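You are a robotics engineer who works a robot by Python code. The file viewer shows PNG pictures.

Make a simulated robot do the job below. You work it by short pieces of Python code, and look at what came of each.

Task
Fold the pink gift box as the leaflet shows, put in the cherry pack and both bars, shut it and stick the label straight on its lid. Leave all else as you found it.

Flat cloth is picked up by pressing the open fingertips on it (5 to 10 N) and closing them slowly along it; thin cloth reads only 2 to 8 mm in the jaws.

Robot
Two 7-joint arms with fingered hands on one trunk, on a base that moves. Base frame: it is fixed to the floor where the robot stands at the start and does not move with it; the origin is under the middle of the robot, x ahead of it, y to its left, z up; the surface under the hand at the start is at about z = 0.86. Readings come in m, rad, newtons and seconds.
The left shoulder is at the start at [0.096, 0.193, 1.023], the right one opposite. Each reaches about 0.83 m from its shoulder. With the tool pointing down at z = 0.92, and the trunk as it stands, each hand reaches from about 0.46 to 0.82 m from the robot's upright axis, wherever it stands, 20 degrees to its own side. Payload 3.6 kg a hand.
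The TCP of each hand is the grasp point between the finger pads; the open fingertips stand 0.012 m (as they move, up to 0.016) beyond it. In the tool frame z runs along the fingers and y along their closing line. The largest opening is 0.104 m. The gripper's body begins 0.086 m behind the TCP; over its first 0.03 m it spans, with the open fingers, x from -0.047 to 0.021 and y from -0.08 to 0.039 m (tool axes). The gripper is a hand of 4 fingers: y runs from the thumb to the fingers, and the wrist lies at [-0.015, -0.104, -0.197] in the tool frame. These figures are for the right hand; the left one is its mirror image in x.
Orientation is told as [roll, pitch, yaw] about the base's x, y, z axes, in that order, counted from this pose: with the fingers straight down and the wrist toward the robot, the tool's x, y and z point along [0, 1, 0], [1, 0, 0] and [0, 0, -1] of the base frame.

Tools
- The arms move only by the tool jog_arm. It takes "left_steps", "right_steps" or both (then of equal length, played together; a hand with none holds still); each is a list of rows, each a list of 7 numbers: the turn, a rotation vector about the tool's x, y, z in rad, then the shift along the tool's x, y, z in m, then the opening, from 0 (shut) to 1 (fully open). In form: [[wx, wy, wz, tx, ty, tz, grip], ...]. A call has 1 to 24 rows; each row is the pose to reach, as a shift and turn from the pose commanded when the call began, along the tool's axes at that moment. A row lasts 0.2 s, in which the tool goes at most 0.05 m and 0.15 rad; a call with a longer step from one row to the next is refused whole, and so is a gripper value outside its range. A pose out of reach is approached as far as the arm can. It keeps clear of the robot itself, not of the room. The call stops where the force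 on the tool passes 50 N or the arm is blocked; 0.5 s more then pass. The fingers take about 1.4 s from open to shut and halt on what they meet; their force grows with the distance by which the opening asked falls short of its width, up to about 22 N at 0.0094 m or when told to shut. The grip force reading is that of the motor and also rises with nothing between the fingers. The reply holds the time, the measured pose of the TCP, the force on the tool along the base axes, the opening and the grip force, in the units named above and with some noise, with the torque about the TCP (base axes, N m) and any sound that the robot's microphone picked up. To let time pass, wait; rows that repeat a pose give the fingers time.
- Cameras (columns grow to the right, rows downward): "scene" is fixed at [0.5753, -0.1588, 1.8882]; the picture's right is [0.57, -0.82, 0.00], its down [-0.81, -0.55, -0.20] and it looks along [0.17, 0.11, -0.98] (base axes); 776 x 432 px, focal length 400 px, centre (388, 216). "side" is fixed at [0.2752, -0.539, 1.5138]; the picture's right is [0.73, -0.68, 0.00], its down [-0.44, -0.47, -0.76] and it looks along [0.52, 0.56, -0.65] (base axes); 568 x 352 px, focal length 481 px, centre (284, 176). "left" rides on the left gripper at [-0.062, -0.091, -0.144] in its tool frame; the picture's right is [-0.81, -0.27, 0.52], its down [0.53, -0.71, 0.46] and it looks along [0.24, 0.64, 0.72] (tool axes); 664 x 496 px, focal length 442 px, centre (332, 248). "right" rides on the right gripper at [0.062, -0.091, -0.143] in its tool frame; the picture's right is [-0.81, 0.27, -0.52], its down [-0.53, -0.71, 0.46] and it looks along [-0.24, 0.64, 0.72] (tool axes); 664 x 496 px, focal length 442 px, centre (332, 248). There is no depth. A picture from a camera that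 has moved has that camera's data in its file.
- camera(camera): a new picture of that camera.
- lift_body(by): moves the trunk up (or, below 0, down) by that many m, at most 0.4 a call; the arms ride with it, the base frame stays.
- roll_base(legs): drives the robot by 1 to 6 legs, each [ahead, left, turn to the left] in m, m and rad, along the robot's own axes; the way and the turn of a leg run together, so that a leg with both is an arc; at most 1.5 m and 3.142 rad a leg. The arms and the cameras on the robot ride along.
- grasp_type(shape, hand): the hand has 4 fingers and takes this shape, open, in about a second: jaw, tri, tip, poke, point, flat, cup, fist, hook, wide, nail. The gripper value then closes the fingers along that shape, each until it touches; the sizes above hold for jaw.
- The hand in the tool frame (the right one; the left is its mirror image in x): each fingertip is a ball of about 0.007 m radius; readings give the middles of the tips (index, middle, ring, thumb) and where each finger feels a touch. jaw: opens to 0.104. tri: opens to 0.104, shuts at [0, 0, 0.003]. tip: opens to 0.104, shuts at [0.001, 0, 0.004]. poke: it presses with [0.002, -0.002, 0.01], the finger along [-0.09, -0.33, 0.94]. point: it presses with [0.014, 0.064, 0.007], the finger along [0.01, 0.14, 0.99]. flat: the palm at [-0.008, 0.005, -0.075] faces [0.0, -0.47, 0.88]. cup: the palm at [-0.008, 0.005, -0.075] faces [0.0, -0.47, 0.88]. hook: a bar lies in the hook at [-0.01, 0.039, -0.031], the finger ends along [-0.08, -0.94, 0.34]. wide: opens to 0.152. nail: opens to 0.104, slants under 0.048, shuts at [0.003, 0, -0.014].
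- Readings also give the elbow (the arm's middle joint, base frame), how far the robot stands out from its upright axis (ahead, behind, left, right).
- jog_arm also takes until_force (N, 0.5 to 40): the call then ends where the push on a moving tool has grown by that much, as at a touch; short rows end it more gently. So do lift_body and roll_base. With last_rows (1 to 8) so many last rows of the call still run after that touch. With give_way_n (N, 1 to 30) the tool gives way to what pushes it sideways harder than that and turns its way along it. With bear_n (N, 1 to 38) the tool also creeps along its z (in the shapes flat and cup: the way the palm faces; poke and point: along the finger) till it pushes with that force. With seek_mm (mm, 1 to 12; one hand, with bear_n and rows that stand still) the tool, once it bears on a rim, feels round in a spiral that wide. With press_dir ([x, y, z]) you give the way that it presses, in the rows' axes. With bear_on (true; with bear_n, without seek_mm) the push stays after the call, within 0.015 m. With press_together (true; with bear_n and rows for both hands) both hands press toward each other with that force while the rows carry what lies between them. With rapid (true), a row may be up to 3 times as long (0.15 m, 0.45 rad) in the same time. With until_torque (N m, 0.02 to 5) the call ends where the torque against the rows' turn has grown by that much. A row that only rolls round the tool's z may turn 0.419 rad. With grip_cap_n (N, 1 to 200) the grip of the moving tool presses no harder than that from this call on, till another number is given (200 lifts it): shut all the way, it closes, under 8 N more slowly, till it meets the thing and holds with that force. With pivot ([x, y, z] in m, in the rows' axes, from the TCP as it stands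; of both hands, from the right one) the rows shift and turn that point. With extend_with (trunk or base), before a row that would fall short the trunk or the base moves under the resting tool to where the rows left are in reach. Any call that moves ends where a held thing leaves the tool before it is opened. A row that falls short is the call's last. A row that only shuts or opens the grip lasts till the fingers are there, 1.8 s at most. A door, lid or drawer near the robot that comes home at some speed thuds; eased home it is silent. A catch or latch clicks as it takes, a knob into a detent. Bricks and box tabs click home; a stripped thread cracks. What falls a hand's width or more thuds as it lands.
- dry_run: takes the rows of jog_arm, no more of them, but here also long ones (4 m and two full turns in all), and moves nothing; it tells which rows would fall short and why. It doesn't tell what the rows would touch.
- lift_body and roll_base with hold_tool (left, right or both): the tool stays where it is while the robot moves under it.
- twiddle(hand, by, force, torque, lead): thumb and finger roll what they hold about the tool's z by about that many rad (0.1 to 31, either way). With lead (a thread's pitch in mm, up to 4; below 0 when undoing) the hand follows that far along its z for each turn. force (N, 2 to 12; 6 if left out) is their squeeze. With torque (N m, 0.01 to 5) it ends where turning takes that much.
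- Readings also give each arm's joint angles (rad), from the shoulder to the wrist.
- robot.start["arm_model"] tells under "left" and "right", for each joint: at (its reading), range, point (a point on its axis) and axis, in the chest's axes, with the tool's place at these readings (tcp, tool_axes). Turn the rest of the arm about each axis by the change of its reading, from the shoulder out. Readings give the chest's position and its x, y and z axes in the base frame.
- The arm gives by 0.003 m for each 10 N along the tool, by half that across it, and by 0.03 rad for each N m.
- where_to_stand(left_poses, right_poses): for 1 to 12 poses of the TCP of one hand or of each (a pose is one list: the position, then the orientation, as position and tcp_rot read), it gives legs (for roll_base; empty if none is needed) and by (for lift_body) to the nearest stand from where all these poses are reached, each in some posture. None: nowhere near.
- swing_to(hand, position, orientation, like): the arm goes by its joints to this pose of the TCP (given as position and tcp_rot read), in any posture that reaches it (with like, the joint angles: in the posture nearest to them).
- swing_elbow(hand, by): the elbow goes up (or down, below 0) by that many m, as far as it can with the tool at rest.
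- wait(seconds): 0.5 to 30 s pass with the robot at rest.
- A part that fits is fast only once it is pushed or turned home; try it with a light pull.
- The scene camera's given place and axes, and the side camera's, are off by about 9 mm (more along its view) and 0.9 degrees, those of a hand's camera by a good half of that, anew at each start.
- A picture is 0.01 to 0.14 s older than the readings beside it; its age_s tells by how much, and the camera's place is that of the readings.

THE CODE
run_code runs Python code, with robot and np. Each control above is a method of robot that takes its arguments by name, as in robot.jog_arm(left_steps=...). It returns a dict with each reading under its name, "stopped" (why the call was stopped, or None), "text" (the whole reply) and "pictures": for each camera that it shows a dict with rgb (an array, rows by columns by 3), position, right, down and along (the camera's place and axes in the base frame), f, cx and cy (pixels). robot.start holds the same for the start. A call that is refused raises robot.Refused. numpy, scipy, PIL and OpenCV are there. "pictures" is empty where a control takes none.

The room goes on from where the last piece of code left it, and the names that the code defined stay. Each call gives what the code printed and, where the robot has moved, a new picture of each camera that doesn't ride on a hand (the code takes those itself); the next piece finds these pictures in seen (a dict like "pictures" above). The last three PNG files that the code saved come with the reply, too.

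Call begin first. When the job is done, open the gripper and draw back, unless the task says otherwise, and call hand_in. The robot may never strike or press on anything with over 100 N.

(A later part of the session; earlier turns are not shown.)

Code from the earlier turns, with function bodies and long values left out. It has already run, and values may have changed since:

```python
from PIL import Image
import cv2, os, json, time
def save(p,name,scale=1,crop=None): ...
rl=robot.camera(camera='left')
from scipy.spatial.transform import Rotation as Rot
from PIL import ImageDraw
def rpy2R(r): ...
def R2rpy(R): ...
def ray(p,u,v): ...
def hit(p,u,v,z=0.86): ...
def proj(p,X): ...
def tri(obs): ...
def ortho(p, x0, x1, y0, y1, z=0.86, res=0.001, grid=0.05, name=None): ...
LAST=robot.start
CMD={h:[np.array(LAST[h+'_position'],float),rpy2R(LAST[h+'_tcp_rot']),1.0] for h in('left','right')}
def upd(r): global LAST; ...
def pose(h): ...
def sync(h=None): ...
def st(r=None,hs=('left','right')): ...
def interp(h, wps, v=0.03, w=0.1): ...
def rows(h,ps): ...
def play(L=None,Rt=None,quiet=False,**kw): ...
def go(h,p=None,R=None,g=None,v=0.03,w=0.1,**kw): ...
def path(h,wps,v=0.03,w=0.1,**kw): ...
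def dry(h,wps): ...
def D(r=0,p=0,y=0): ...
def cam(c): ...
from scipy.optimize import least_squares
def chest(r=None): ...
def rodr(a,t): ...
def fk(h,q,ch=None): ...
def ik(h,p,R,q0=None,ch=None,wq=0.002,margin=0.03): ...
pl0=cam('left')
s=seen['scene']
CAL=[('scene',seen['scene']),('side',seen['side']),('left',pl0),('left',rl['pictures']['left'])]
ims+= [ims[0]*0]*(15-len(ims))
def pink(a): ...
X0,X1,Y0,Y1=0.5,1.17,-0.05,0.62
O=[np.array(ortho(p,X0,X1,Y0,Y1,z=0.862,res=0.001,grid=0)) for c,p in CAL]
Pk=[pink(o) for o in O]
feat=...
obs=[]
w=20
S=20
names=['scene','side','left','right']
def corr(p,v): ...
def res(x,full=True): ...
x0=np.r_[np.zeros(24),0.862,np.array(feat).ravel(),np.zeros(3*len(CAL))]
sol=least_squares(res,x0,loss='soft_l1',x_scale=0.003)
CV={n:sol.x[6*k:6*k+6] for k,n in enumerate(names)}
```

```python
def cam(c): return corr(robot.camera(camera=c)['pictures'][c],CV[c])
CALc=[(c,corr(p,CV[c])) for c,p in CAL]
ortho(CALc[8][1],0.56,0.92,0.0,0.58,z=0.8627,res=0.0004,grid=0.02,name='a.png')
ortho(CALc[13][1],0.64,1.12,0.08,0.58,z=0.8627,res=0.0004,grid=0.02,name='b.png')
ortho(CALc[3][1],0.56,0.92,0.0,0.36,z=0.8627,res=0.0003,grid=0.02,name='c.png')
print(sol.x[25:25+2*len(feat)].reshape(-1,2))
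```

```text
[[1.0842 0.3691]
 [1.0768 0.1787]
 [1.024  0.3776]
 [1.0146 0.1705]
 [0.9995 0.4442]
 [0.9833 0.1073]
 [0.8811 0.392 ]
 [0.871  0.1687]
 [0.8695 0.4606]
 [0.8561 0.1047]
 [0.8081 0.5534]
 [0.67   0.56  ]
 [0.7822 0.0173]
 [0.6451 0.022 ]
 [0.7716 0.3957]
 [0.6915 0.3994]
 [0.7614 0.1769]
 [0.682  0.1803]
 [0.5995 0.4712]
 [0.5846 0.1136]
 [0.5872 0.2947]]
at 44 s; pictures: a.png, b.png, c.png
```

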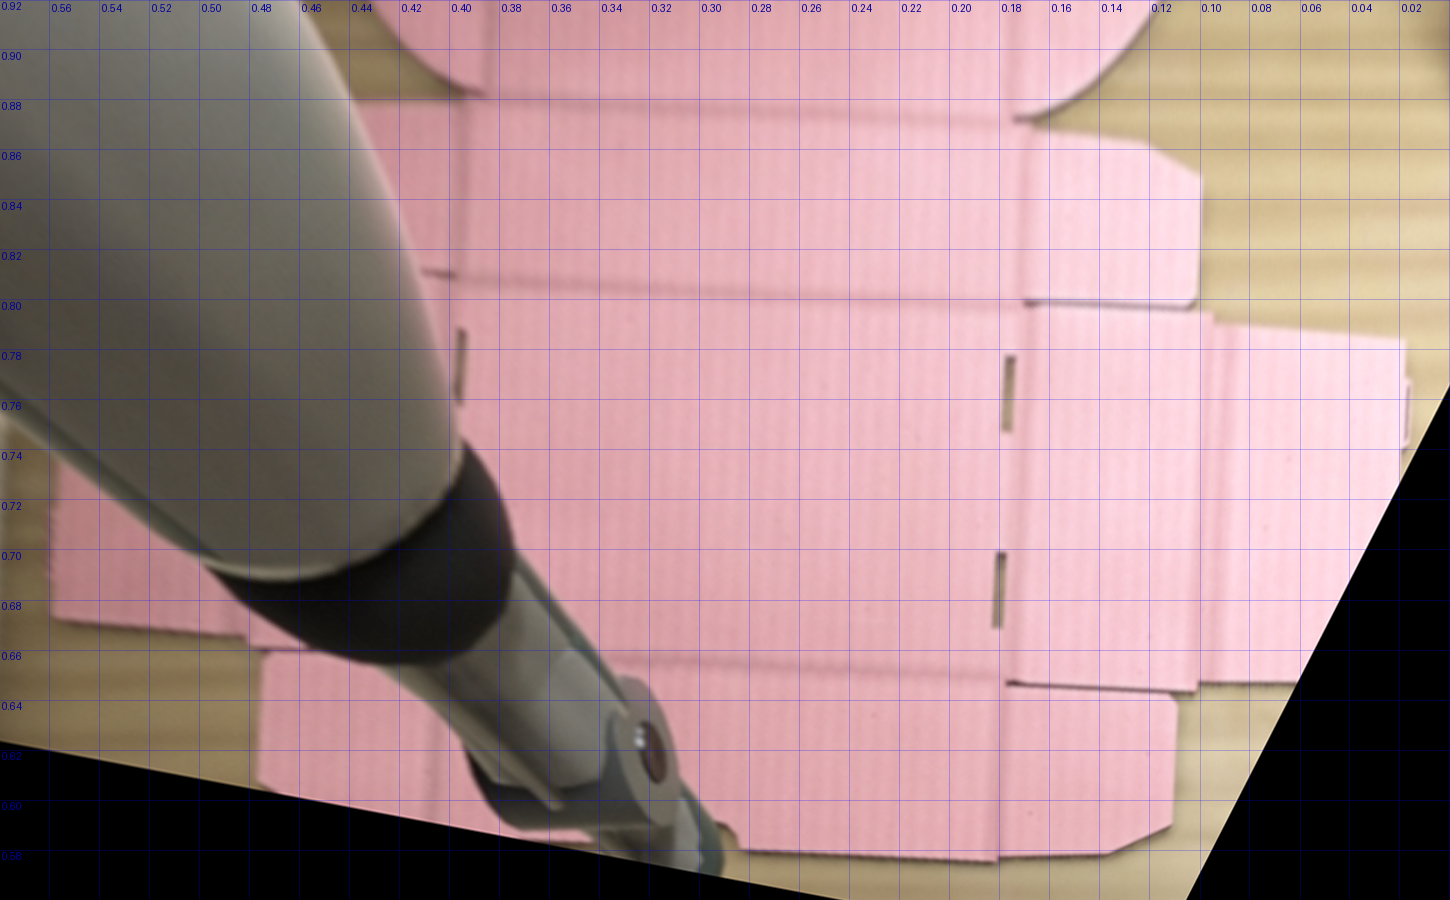

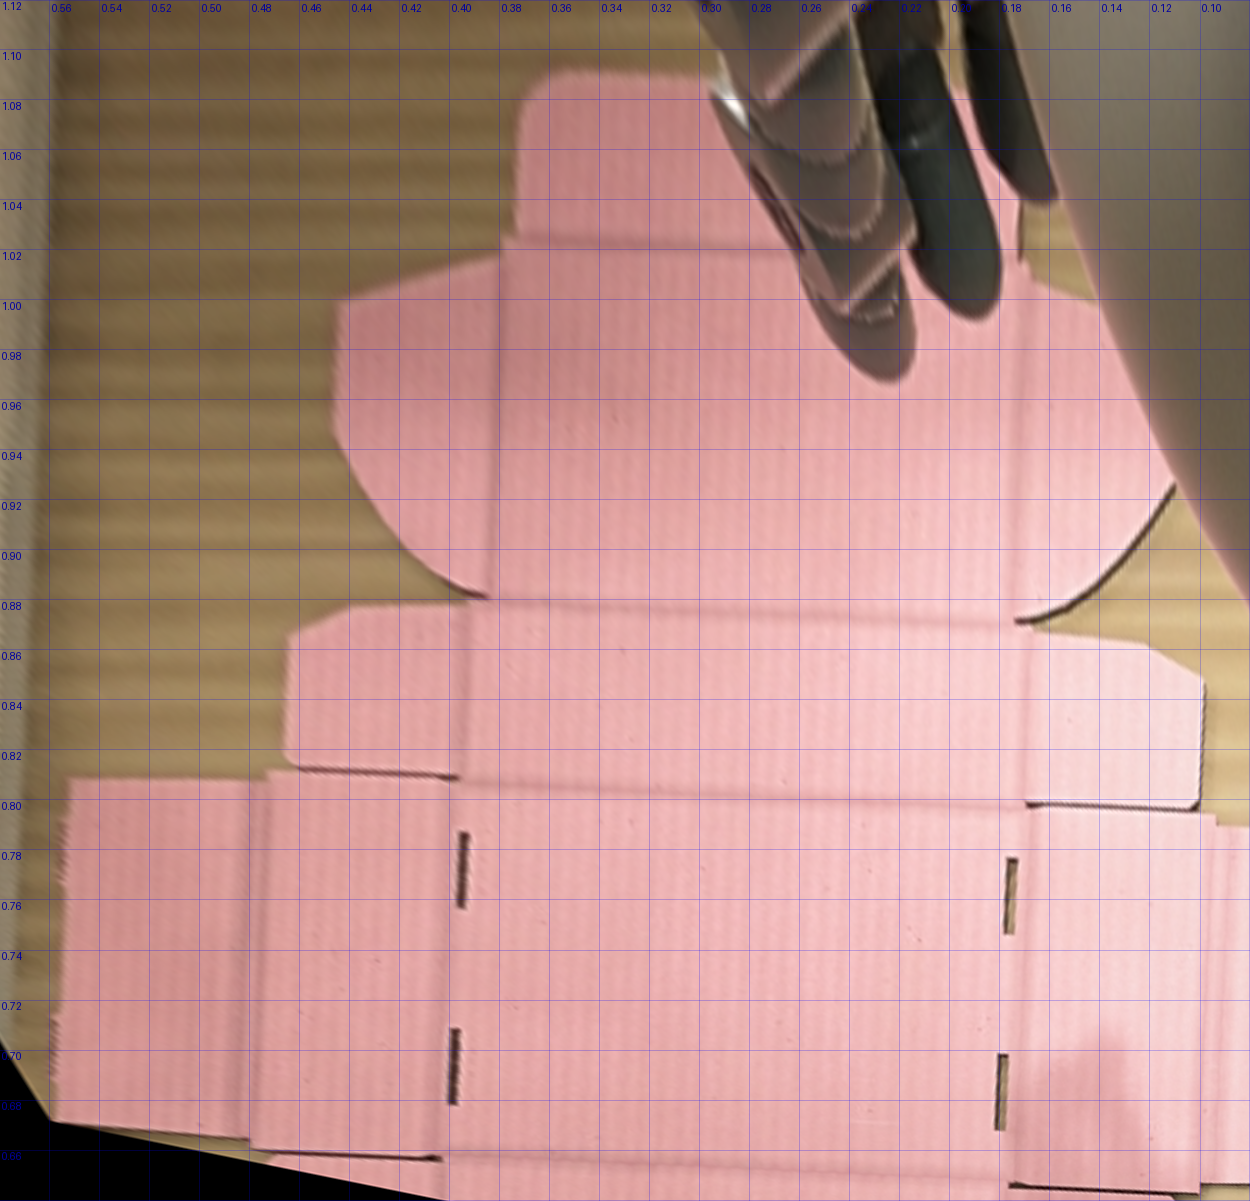

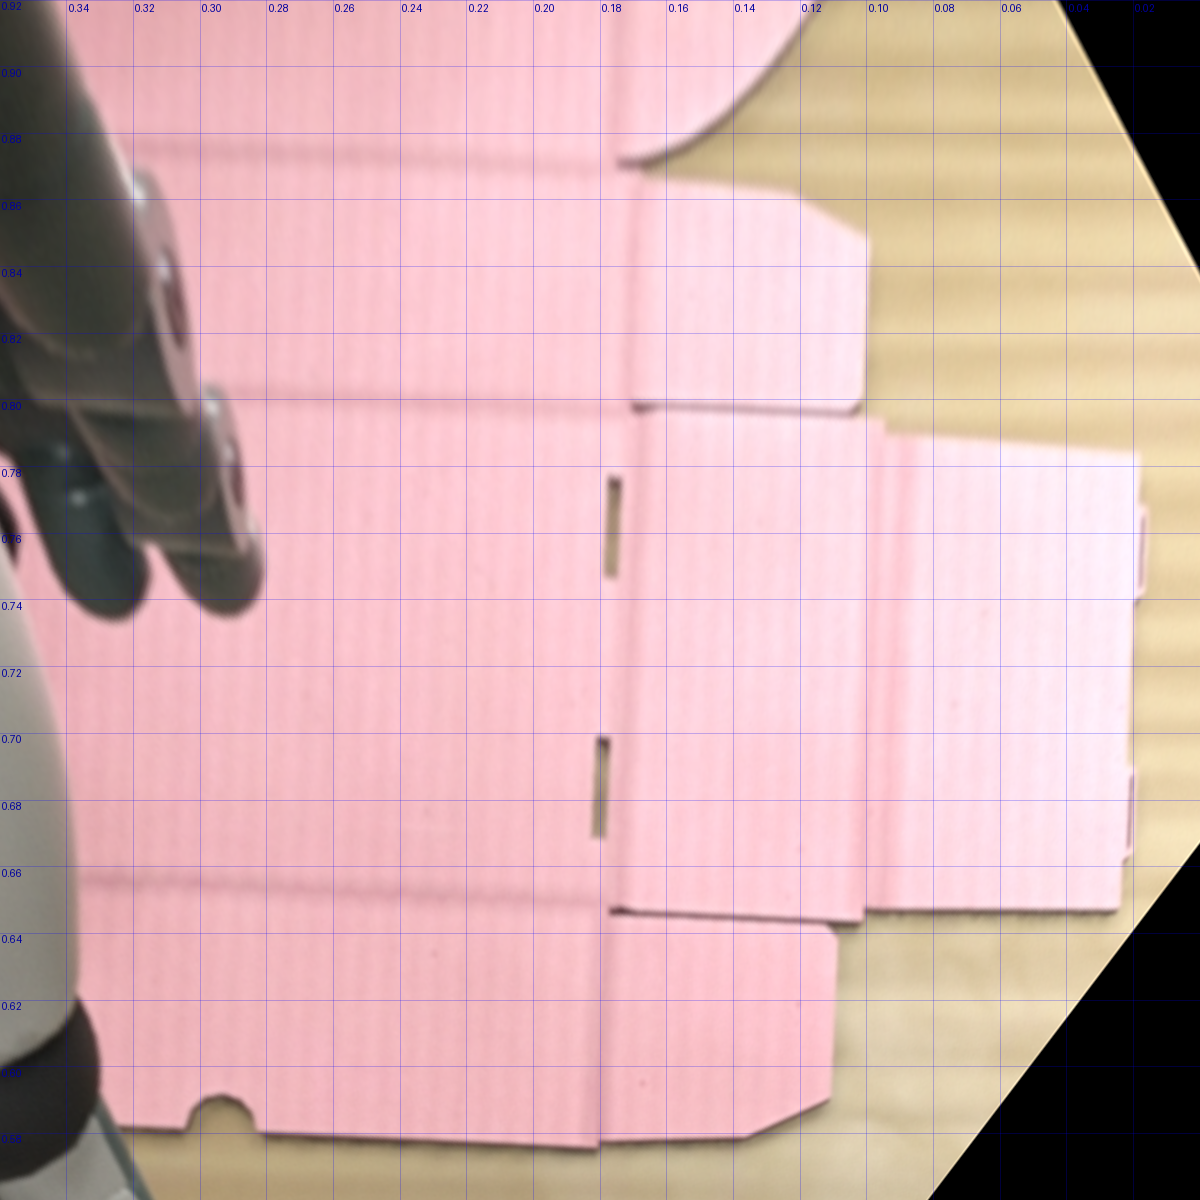

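```python
def shape(h,s):
    r=upd(robot.grasp_type(shape=s,hand=h));CMD[h][2]=1.0;return r
def grip(h,g,n=1,**kw):
    ps=[(CMD[h][0],CMD[h][1],g)]*n
    return play(ps,None,**kw) if h=='left' else play(None,ps,**kw)
r=upd(robot.swing_elbow(hand='right',by=-0.2));sync('right');st(hs=['right'])
go('right',[0.62,0.0,1.0],D(0,-15,10))
shape('right','nail');print(LAST['right_fingertips'])
ims=[]
for g in [1,0.6,0.45,0.3,0.15,0]:
    grip('right',g,2,quiet=True);print(g,LAST['right_grip_width'],LAST['right_fingertips'])
    ims.append(cam('right')['rgb'])
save(np.vstack([np.hstack(ims[:3]),np.hstack(ims[3:])]),'a.png')
```

```text
R p [ 0.5499 -0.0995  1.0486] rpy [  0.  -14.9  10. ] F [0.5, 0.3, -0.2] w 0.1036 gf 0.1 elb [ 0.287 -0.388  1.12 ]
R p [ 0.6202 -0.0001  0.9996] rpy [ -0.1 -14.9  10.1] F [0.1, 0.0, 0.6] w 0.1036 gf 0.1 elb [ 0.336 -0.287  1.098]
  stopped: None ["right joints allow a turn about the tool's z of: [1.92, -0.698]"]
[[0.0002, 0.0579, 0.0014], [-0.0099, -0.003, -0.0422], [-0.0253, -0.0067, -0.0517], [0.0011, -0.0591, 0.002]]
1 0.0975 [[0.0002, 0.0579, 0.0014], [-0.0094, -0.0038, -0.0473], [-0.0248, -0.0068, -0.0554], [0.0002, -0.0602, 0.0019]]
0.6 0.0629 [[0.0003, 0.0376, -0.0032], [-0.0094, -0.0038, -0.0473], [-0.0248, -0.0068, -0.0554], [0.0013, -0.0392, -0.004]]
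0.45 0.0408 [[0.0011, 0.0267, -0.0142], [-0.0089, -0.004, -0.0475], [-0.0243, -0.0072, -0.0571], [0.0009, -0.0271, -0.0149]]
0.3 0.0319 [[0.0019, 0.023, -0.0147], [-0.0089, -0.0045, -0.0473], [-0.0253, -0.0071, -0.055], [0.0015, -0.0237, -0.0142]]
0.15 0.0161 [[0.0033, 0.0139, -0.0133], [-0.0091, -0.0044, -0.0484], [-0.0248, -0.0072, -0.0565], [0.0027, -0.0168, -0.0148]]
0 0.0 [[0.0043, 0.0042, -0.0133], [-0.0087, -0.0036, -0.0492], [-0.0258, -0.0077, -0.0565], [0.0036, -0.0074, -0.0143]]
at 56 s; pictures: scene, side, a.png
```

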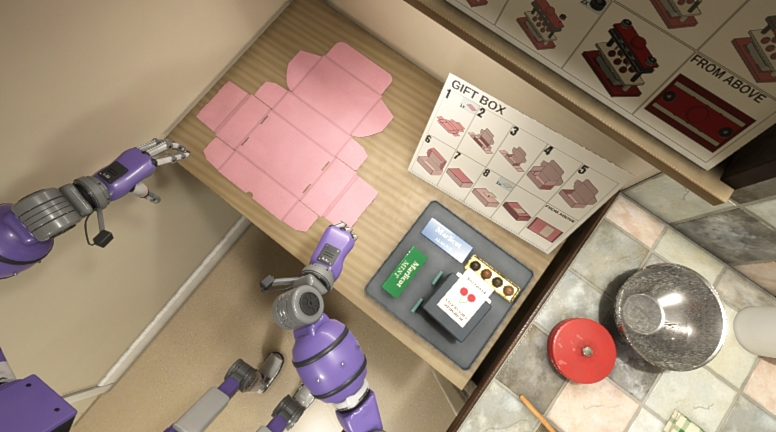

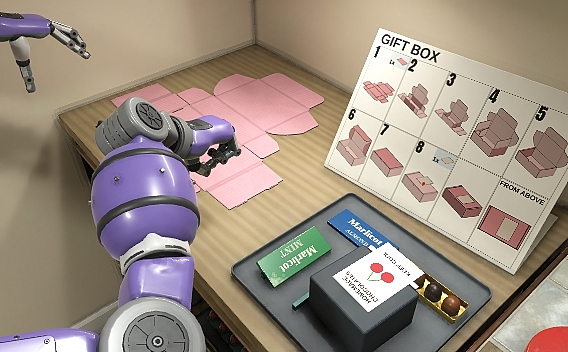

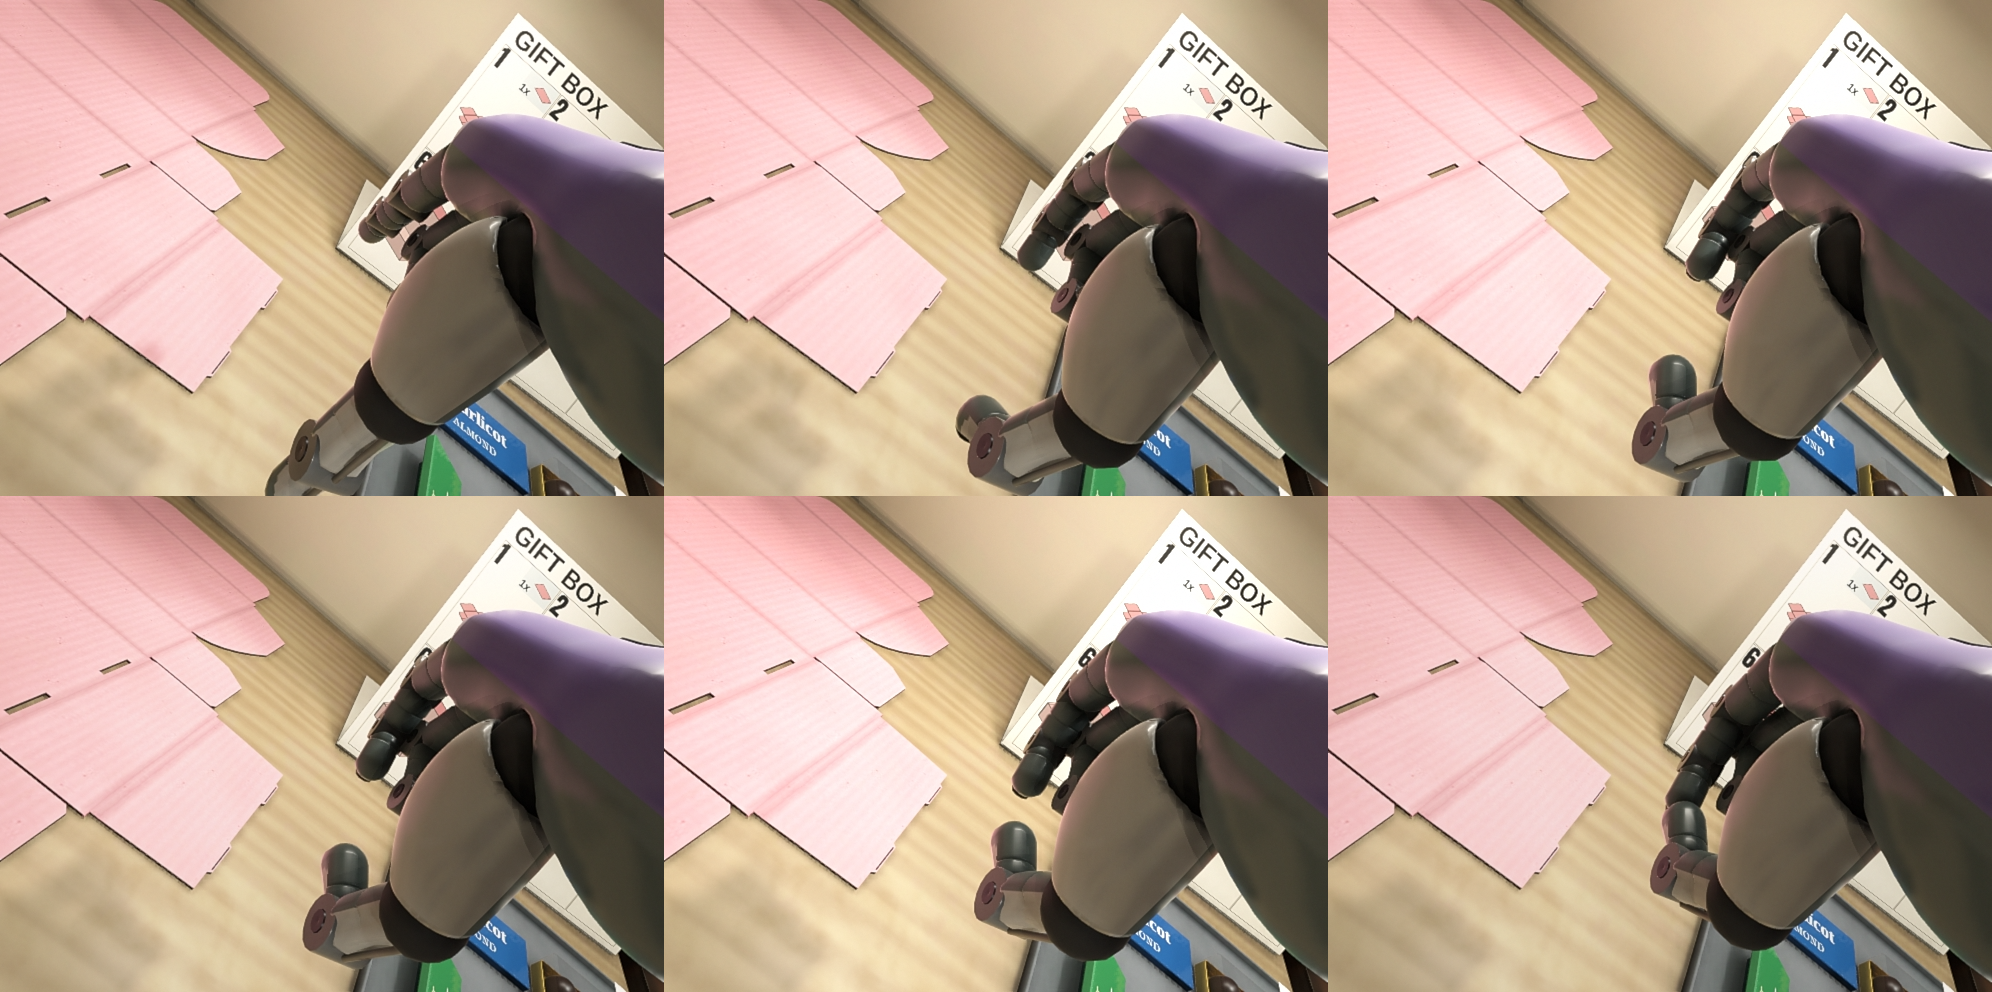

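```python
go('right',[0.68,-0.02,1.02],D(0,-20,40))
dry('left',[([0.56,0.22,1.05],D(0,-38,-48))])
q,e1,e2=ik('left',np.array([0.56,0.22,1.05]),D(0,-38,-48));print(q,e1,e2,fk('left',q)[2][[3,5]])
go('left',[0.56,0.22,1.05],D(0,-38,-48))
save(cam('left'),'a.png',1.8)
```

```text
R p [ 0.6815 -0.0196  1.0214] rpy [ -0.1 -19.9  40.3] F [0.2, -0.1, 0.0] w 0.0 gf 21.5 elb [ 0.338 -0.318  1.156]
  stopped: None ["right joints allow a turn about the tool's z of: [2.269, 0.0]"]
every row is in reach
left fingertips at the last pose, as now bent (base frame): [[0.587, 0.181, 1.084], [0.601, 0.191, 1.084], [0.612, 0.204, 1.088], [0.529, 0.254, 1.013]]
[ 0.8231  0.7848 -0.0571  1.7666  1.6318 -0.9757 -0.6814] 3.113171822532625e-05 0.0001545728382317928 [[0.1734 0.4125 1.0206]
 [0.4347 0.3815 1.1411]]
L p [0.5602 0.2194 1.0512] rpy [ -0.4 -38.1 -47.7] F [-0.1, 0.2, -0.3] w 0.1038 gf 0.0 elb [0.163 0.448 1.061]
  stopped: None ["left joints allow a turn about the tool's z of: [2.618, -0.175]"]
at 61 s; pictures: scene, side, a.png
```

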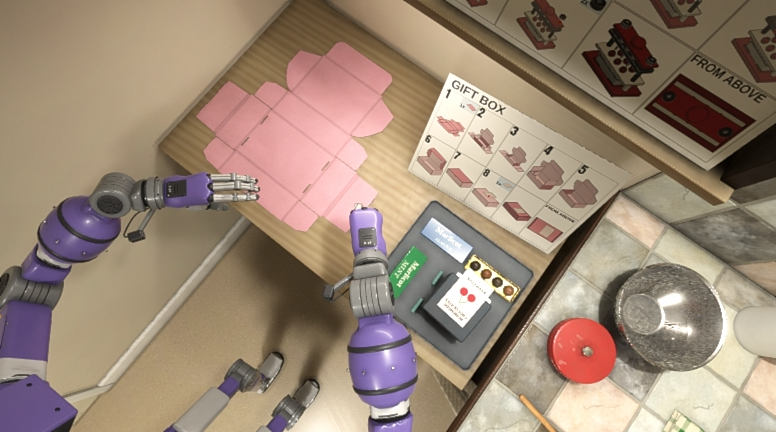

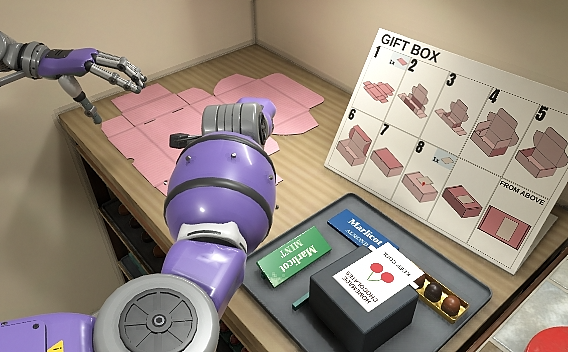

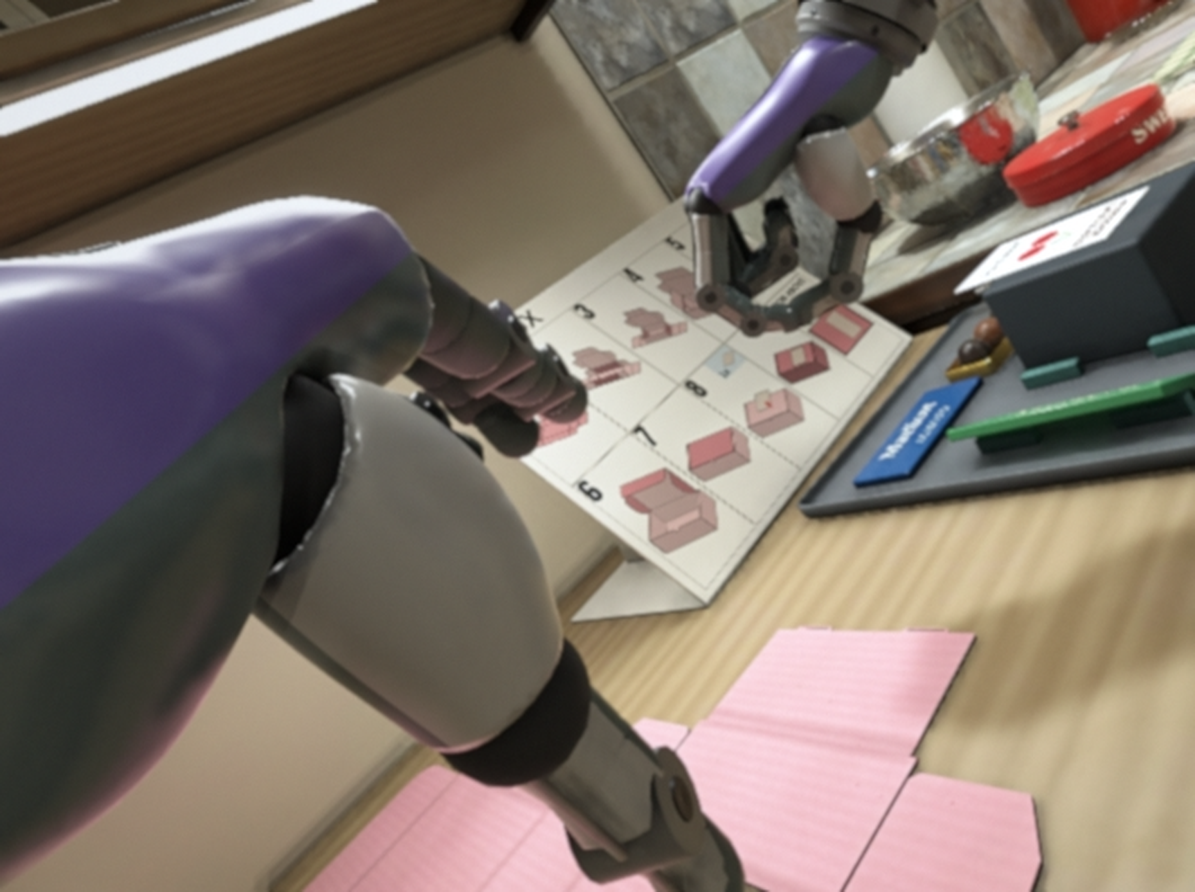

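```python
def planeview(p,o,ex,ey,a0,a1,b0,b1,res=0.0004,grid=0.02):
    A,B=np.meshgrid(np.arange(a0,a1,res),np.arange(b0,b1,res))
    P=np.asarray(o)+A[...,None]*np.asarray(ex)+B[...,None]*np.asarray(ey)
    uv=proj(p,P).astype(np.float32)
    im=Image.fromarray(cv2.remap(np.ascontiguousarray(p['rgb']).astype(np.uint8),uv[...,0]-0.5,uv[...,1]-0.5,cv2.INTER_CUBIC));d=ImageDraw.Draw(im,'RGBA')
    if grid:
        for a in np.arange(np.ceil(a0/grid)*grid,a1,grid): d.line([((a-a0)/res,0),((a-a0)/res,im.height)],fill=(0,255,255,70));d.text(((a-a0)/res+2,2),'%d'%round(a*1000),fill=(0,0,255,255))
        for b in np.arange(np.ceil(b0/grid)*grid,b1,grid): d.line([(0,(b-b0)/res),(im.width,(b-b0)/res)],fill=(0,255,255,70));d.text((2,(b-b0)/res),'%d'%round(b*1000),fill=(0,0,255,255))
    return im
go('right',[0.69,0.04,0.97],D(0,-20,35))
def prof():
    p=cam('left');o,R=pose('right');im=planeview(p,o,R[:,1],R[:,2],-0.12,0.12,-0.16,0.03)
    d=ImageDraw.Draw(im)
    for t in np.array(LAST['right_fingertips'])[[0,3]]:
        c=((t[1]+0.12)/0.0004,(t[2]+0.16)/0.0004);d.ellipse([c[0]-17,c[1]-17,c[0]+17,c[1]+17],outline=(255,255,0))
    return np.array(im)
ims=[];TIPS={}
for s,gs in [('nail',[0.42,0.1]),('jaw',[1,0.5,0.2,0]),('tip',[0.3,0]),('poke',[1]),('point',[1]),('flat',[1]),('wide',[1])]:
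    shape('right',s)
    for g in gs:
        grip('right',g,2,quiet=True);print(s,g,LAST['right_grip_width'],LAST['right_fingertips']);TIPS[s,g]=np.array(LAST['right_fingertips']);ims.append(prof())
save(np.vstack([np.hstack(ims[0:3]),np.hstack(ims[3:6])]),'a.png')
save(np.vstack([np.hstack(ims[6:9]),np.hstack(ims[9:12])]),'b.png')
shape('right','jaw');
```

```text
R p [0.692  0.0407 0.9689] rpy [  0.2 -20.2  35. ] F [-0.7, 0.0, 0.6] w 0.0 gf 21.9 elb [ 0.352 -0.262  1.13 ]
  stopped: None ["right joints allow a turn about the tool's z of: [1.745, 0.0]"]
nail 0.42 0.0421 [[0.0013, 0.029, -0.0142], [-0.0087, -0.0042, -0.0473], [-0.0253, -0.0069, -0.0545], [0.0008, -0.0289, -0.0144]]
nail 0.1 0.0109 [[0.0032, 0.0123, -0.0141], [-0.0087, -0.0042, -0.0473], [-0.0253, -0.0069, -0.0545], [0.0029, -0.0132, -0.0147]]
jaw 1 0.1026 [[0.0068, 0.0531, 0.0041], [-0.0108, 0.0587, 0.0039], [-0.0276, 0.06, 0.0005], [-0.0001, -0.0606, 0.0022]]
jaw 0.5 0.0527 [[0.0063, 0.0332, 0.0036], [-0.0115, 0.0332, 0.0042], [-0.0273, 0.0339, 0.0009], [0.0005, -0.0338, 0.0027]]
jaw 0.2 0.0228 [[0.0068, 0.0183, 0.0039], [-0.0108, 0.0178, 0.004], [-0.0272, 0.018, 0.0006], [-0.0001, -0.0184, 0.0025]]
jaw 0 0.0003 [[0.0062, 0.0028, 0.004], [-0.0108, 0.0018, 0.0034], [-0.0272, 0.0042, 0.0004], [-0.0014, -0.0055, 0.0023]]
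tip 0.3 0.0293 [[0.0012, 0.0221, 0.0046], [-0.009, -0.0046, -0.0473], [-0.0249, -0.0067, -0.0545], [0.0004, -0.0228, 0.0025]]
tip 0 0.0 [[0.0022, 0.0045, 0.0049], [-0.0093, -0.0033, -0.0512], [-0.0255, -0.0065, -0.0604], [-0.002, -0.0036, 0.0023]]
poke 1 0.0 [[0.0019, 0.0009, 0.0029], [-0.0079, -0.0039, -0.0465], [-0.0251, -0.0069, -0.0542], [0.0055, -0.0029, -0.0406]]
point 1 0.0001 [[0.0146, 0.0637, -0.0004], [-0.0107, -0.0067, -0.0575], [-0.0249, -0.0105, -0.0632], [0.018, 0.0304, -0.0271]]
flat 1 0.0001 [[0.0116, 0.0964, -0.0251], [-0.0109, 0.106, -0.0198], [-0.0328, 0.0975, -0.0237], [0.0409, 0.0572, -0.047]]
wide 1 0.1517 [[0.0053, 0.0815, -0.014], [-0.0115, 0.0831, -0.0134], [-0.0277, 0.0834, -0.0166], [-0.0004, -0.0839, -0.015]]
at 86 s; pictures: scene, side, a.png, b.png
```

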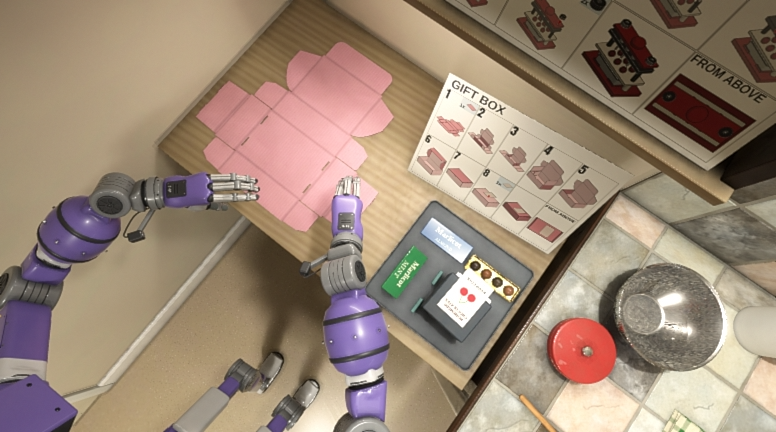

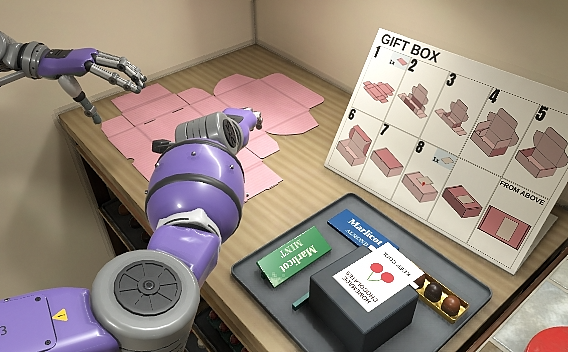

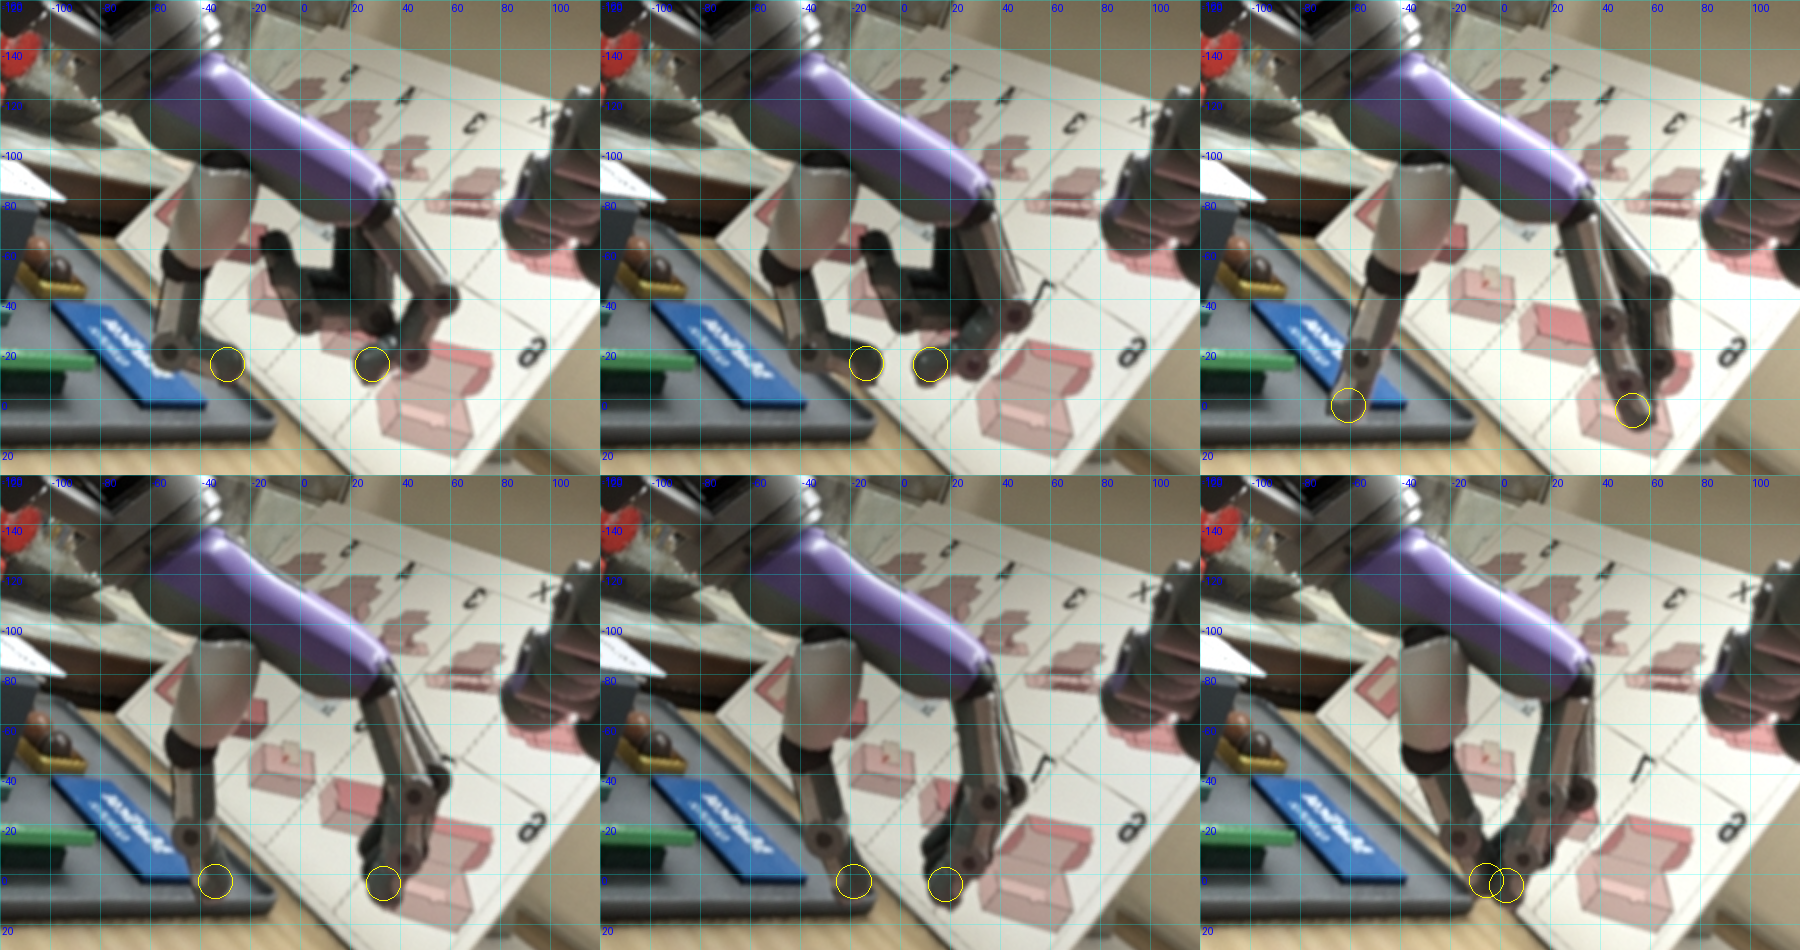

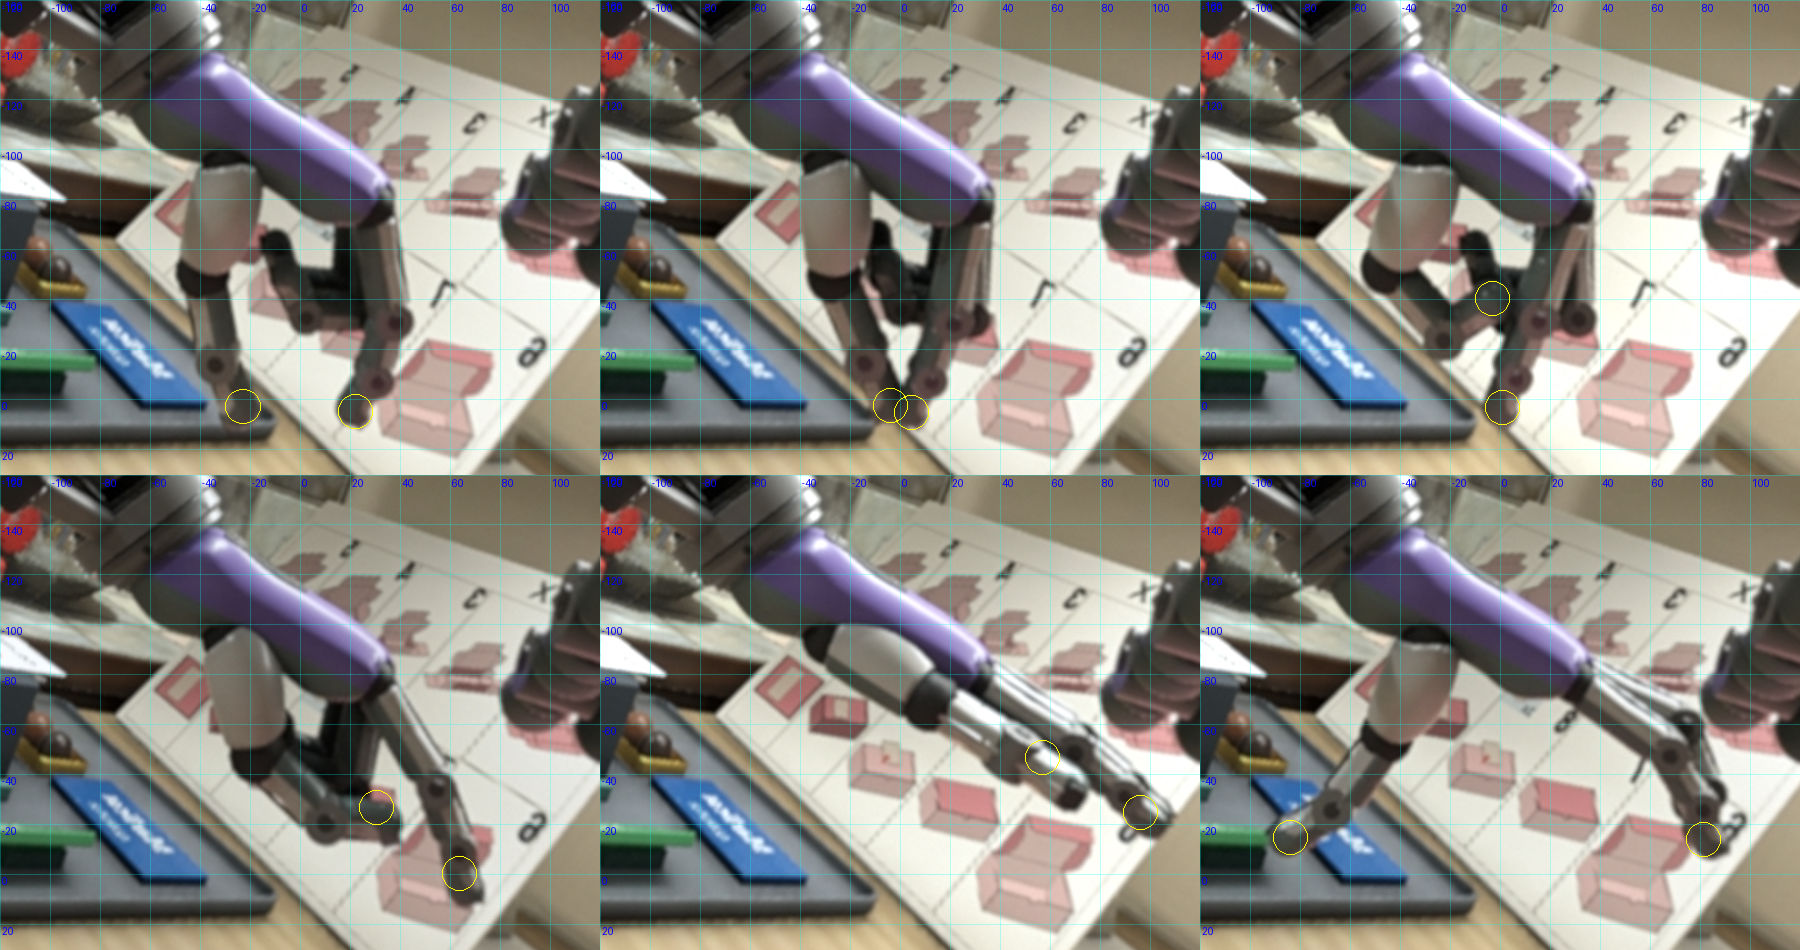

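```python
ZT=0.8607;ZH=0.8617
BX=dict(x=0.7265,y=0.288,yaw=-2.6,F=0,B=0,lid=0,tuck=0,dL=0,dR=0,eFL=0,eFR=0,eBL=0,eBR=0,sL=0,sR=0,aL=0,aR=0,bL=0,bR=0)
def Tm(R=np.eye(3),t=(0,0,0)):
    T=np.eye(4);T[:3,:3]=R;T[:3,3]=t;return T
def Rx(a): return rodr([1,0,0],np.radians(a))
def Ry(a): return rodr([0,1,0],np.radians(a))
def Rz(a): return rodr([0,0,1],np.radians(a))
def child(T,o,dirdeg,ang): return T@Tm(Rz(dirdeg),(o[0],o[1],0))@Tm(Ry(-ang))
def frames(b):
    T={'floor':Tm(Rz(b['yaw']),(b['x'],b['y'],ZH+b.get('dz',0)))}
    T['F']=child(T['floor'],(-0.0745,0),180,b['F']);T['B']=child(T['floor'],(0.0745,0),0,b['B'])
    T['lid']=child(T['B'],(0.073,0),0,b['lid']);T['tuck']=child(T['lid'],(0.1455,0),0,b['tuck'])
    for s,n in((1,'L'),(-1,'R')):
        T['d'+n]=child(T['lid'],(0,s*0.104),s*90,b['d'+n])
        T['eB'+n]=child(T['B'],(0,s*0.114),s*90,b['eB'+n]);T['eF'+n]=child(T['F'],(0,-s*0.114),-s*90,b['eF'+n])
        T['s'+n]=child(T['floor'],(0,s*0.117),s*90,b['s'+n]);T['a'+n]=child(T['s'+n],(0.073,0),0,b['a'+n]);T['b'+n]=child(T['a'+n],(0.008,0),0,b['b'+n])
    return T
ear=[(0,0.002),(0.069,0.002),(0.069,0.055),(0.046,0.068),(0,0.071)]
dust=[(0,0.002),(0.015,0.003),(0.035,0.018),(0.052,0.04),(0.066,0.066),(0.066,0.119),(0,0.139)]
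mir=lambda P:[(a,-b) for a,b in P]
POLY={'floor':[(-.0745,-.117),(.0745,-.117),(.0745,.117),(-.0745,.117)],'F':[(0,-.114),(.072,-.114),(.072,.114),(0,.114)],'B':[(0,-.114),(.073,-.114),(.073,.114),(0,.114)],
'lid':[(0,-.104),(.1455,-.104),(.1455,.104),(0,.104)],'tuck':[(0,-.1),(.05,-.1),(.063,-.094),(.068,-.08),(.068,.08),(.063,.094),(.05,.1),(0,.1)],
'dL':mir(dust),'dR':dust,'eBL':mir(ear),'eBR':ear,'eFL':ear,'eFR':mir(ear)}
for n in 'LR':
    POLY['s'+n]=[(0,-.0755),(.073,-.0755),(.073,.0755),(0,.0755)];POLY['a'+n]=[(0,-.0715),(.008,-.0715),(.008,.0715),(0,.0715)];POLY['b'+n]=[(0,-.0715),(.071,-.0685),(.071,.0685),(0,.0715)]
def PT(name,a,b=0,n=0,bx=None): return (frames(bx or BX)[name]@[a,b,n,1])[:3]
def W(u,v,z=0): return PT('floor',u,v,z)
def polys(b):
    T=frames(b);return {k:(T[k]@np.c_[np.array(P),np.zeros(len(P)),np.ones(len(P))].T).T[:,:3] for k,P in POLY.items()}
def seenc(c): return corr(seen[c],CV[c])
def overlay(p,name=None,b=None,scale=2,crop=None,only=None,pts=()):
    im=Image.fromarray(p['rgb'].astype(np.uint8));crop=crop or(0,0,im.width,im.height);im=im.crop(crop);im=im.resize((int(im.width*scale),int(im.height*scale)),Image.BICUBIC);d=ImageDraw.Draw(im,'RGBA')
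    for k,P in polys(b or BX).items():
        if only is not None and k not in only: continue
        if ((P-p['position'])@p['along']).min()<0.02: continue
        uv=(proj(p,P)-crop[:2])*scale;d.line([tuple(x) for x in np.r_[uv,uv[:1]]],fill=(0,0,255,150),width=1)
    for X in pts:
        c=(proj(p,X)-crop[:2])*scale;d.ellipse([c[0]-3,c[1]-3,c[0]+3,c[1]+3],outline=(0,255,0))
    if name: im.save(name)
    return im
overlay(CALc[13][1],'a.png');
go('right',[0.58,-0.15,1.05],D(0,-15,15))
go('left',[0.66,0.28,1.0],D(0,-15,-5),g=0.0)
print(LAST['left_fingertips'])
dry('left',[([0.745,0.28,0.87],D(0,-15,-3)),([0.645,0.20,0.87],D(0,-15,-3))])
```

```text
R p [ 0.58   -0.15    1.0525] rpy [ -0.2 -15.4  15.2] F [-0.2, -0.1, -0.8] w 0.1013 gf 0.0 elb [ 0.263 -0.427  1.166]
  stopped: None ["right joints allow a turn about the tool's z of: [5.585, -0.349]"]
L p [0.6603 0.2795 1.0013] rpy [  0.1 -15.1  -5.2] F [0.2, 0.6, 0.7] w 0.0045 gf 0.1 elb [0.25  0.397 1.075]
  stopped: None ["left joints allow a turn about the tool's z of: [1.396, -2.269]"]
[[-0.0058, 0.0105, 0.0039], [0.0107, 0.0076, 0.0039], [0.027, 0.0114, 0.0006], [0.0003, -0.0129, 0.0042]]
every row is in reach
left fingertips at the last pose, as now bent (base frame): [[0.655, 0.194, 0.869], [0.653, 0.211, 0.869], [0.657, 0.226, 0.874], [0.633, 0.201, 0.864]]
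at 91 s; pictures: scene, side, a.png
```

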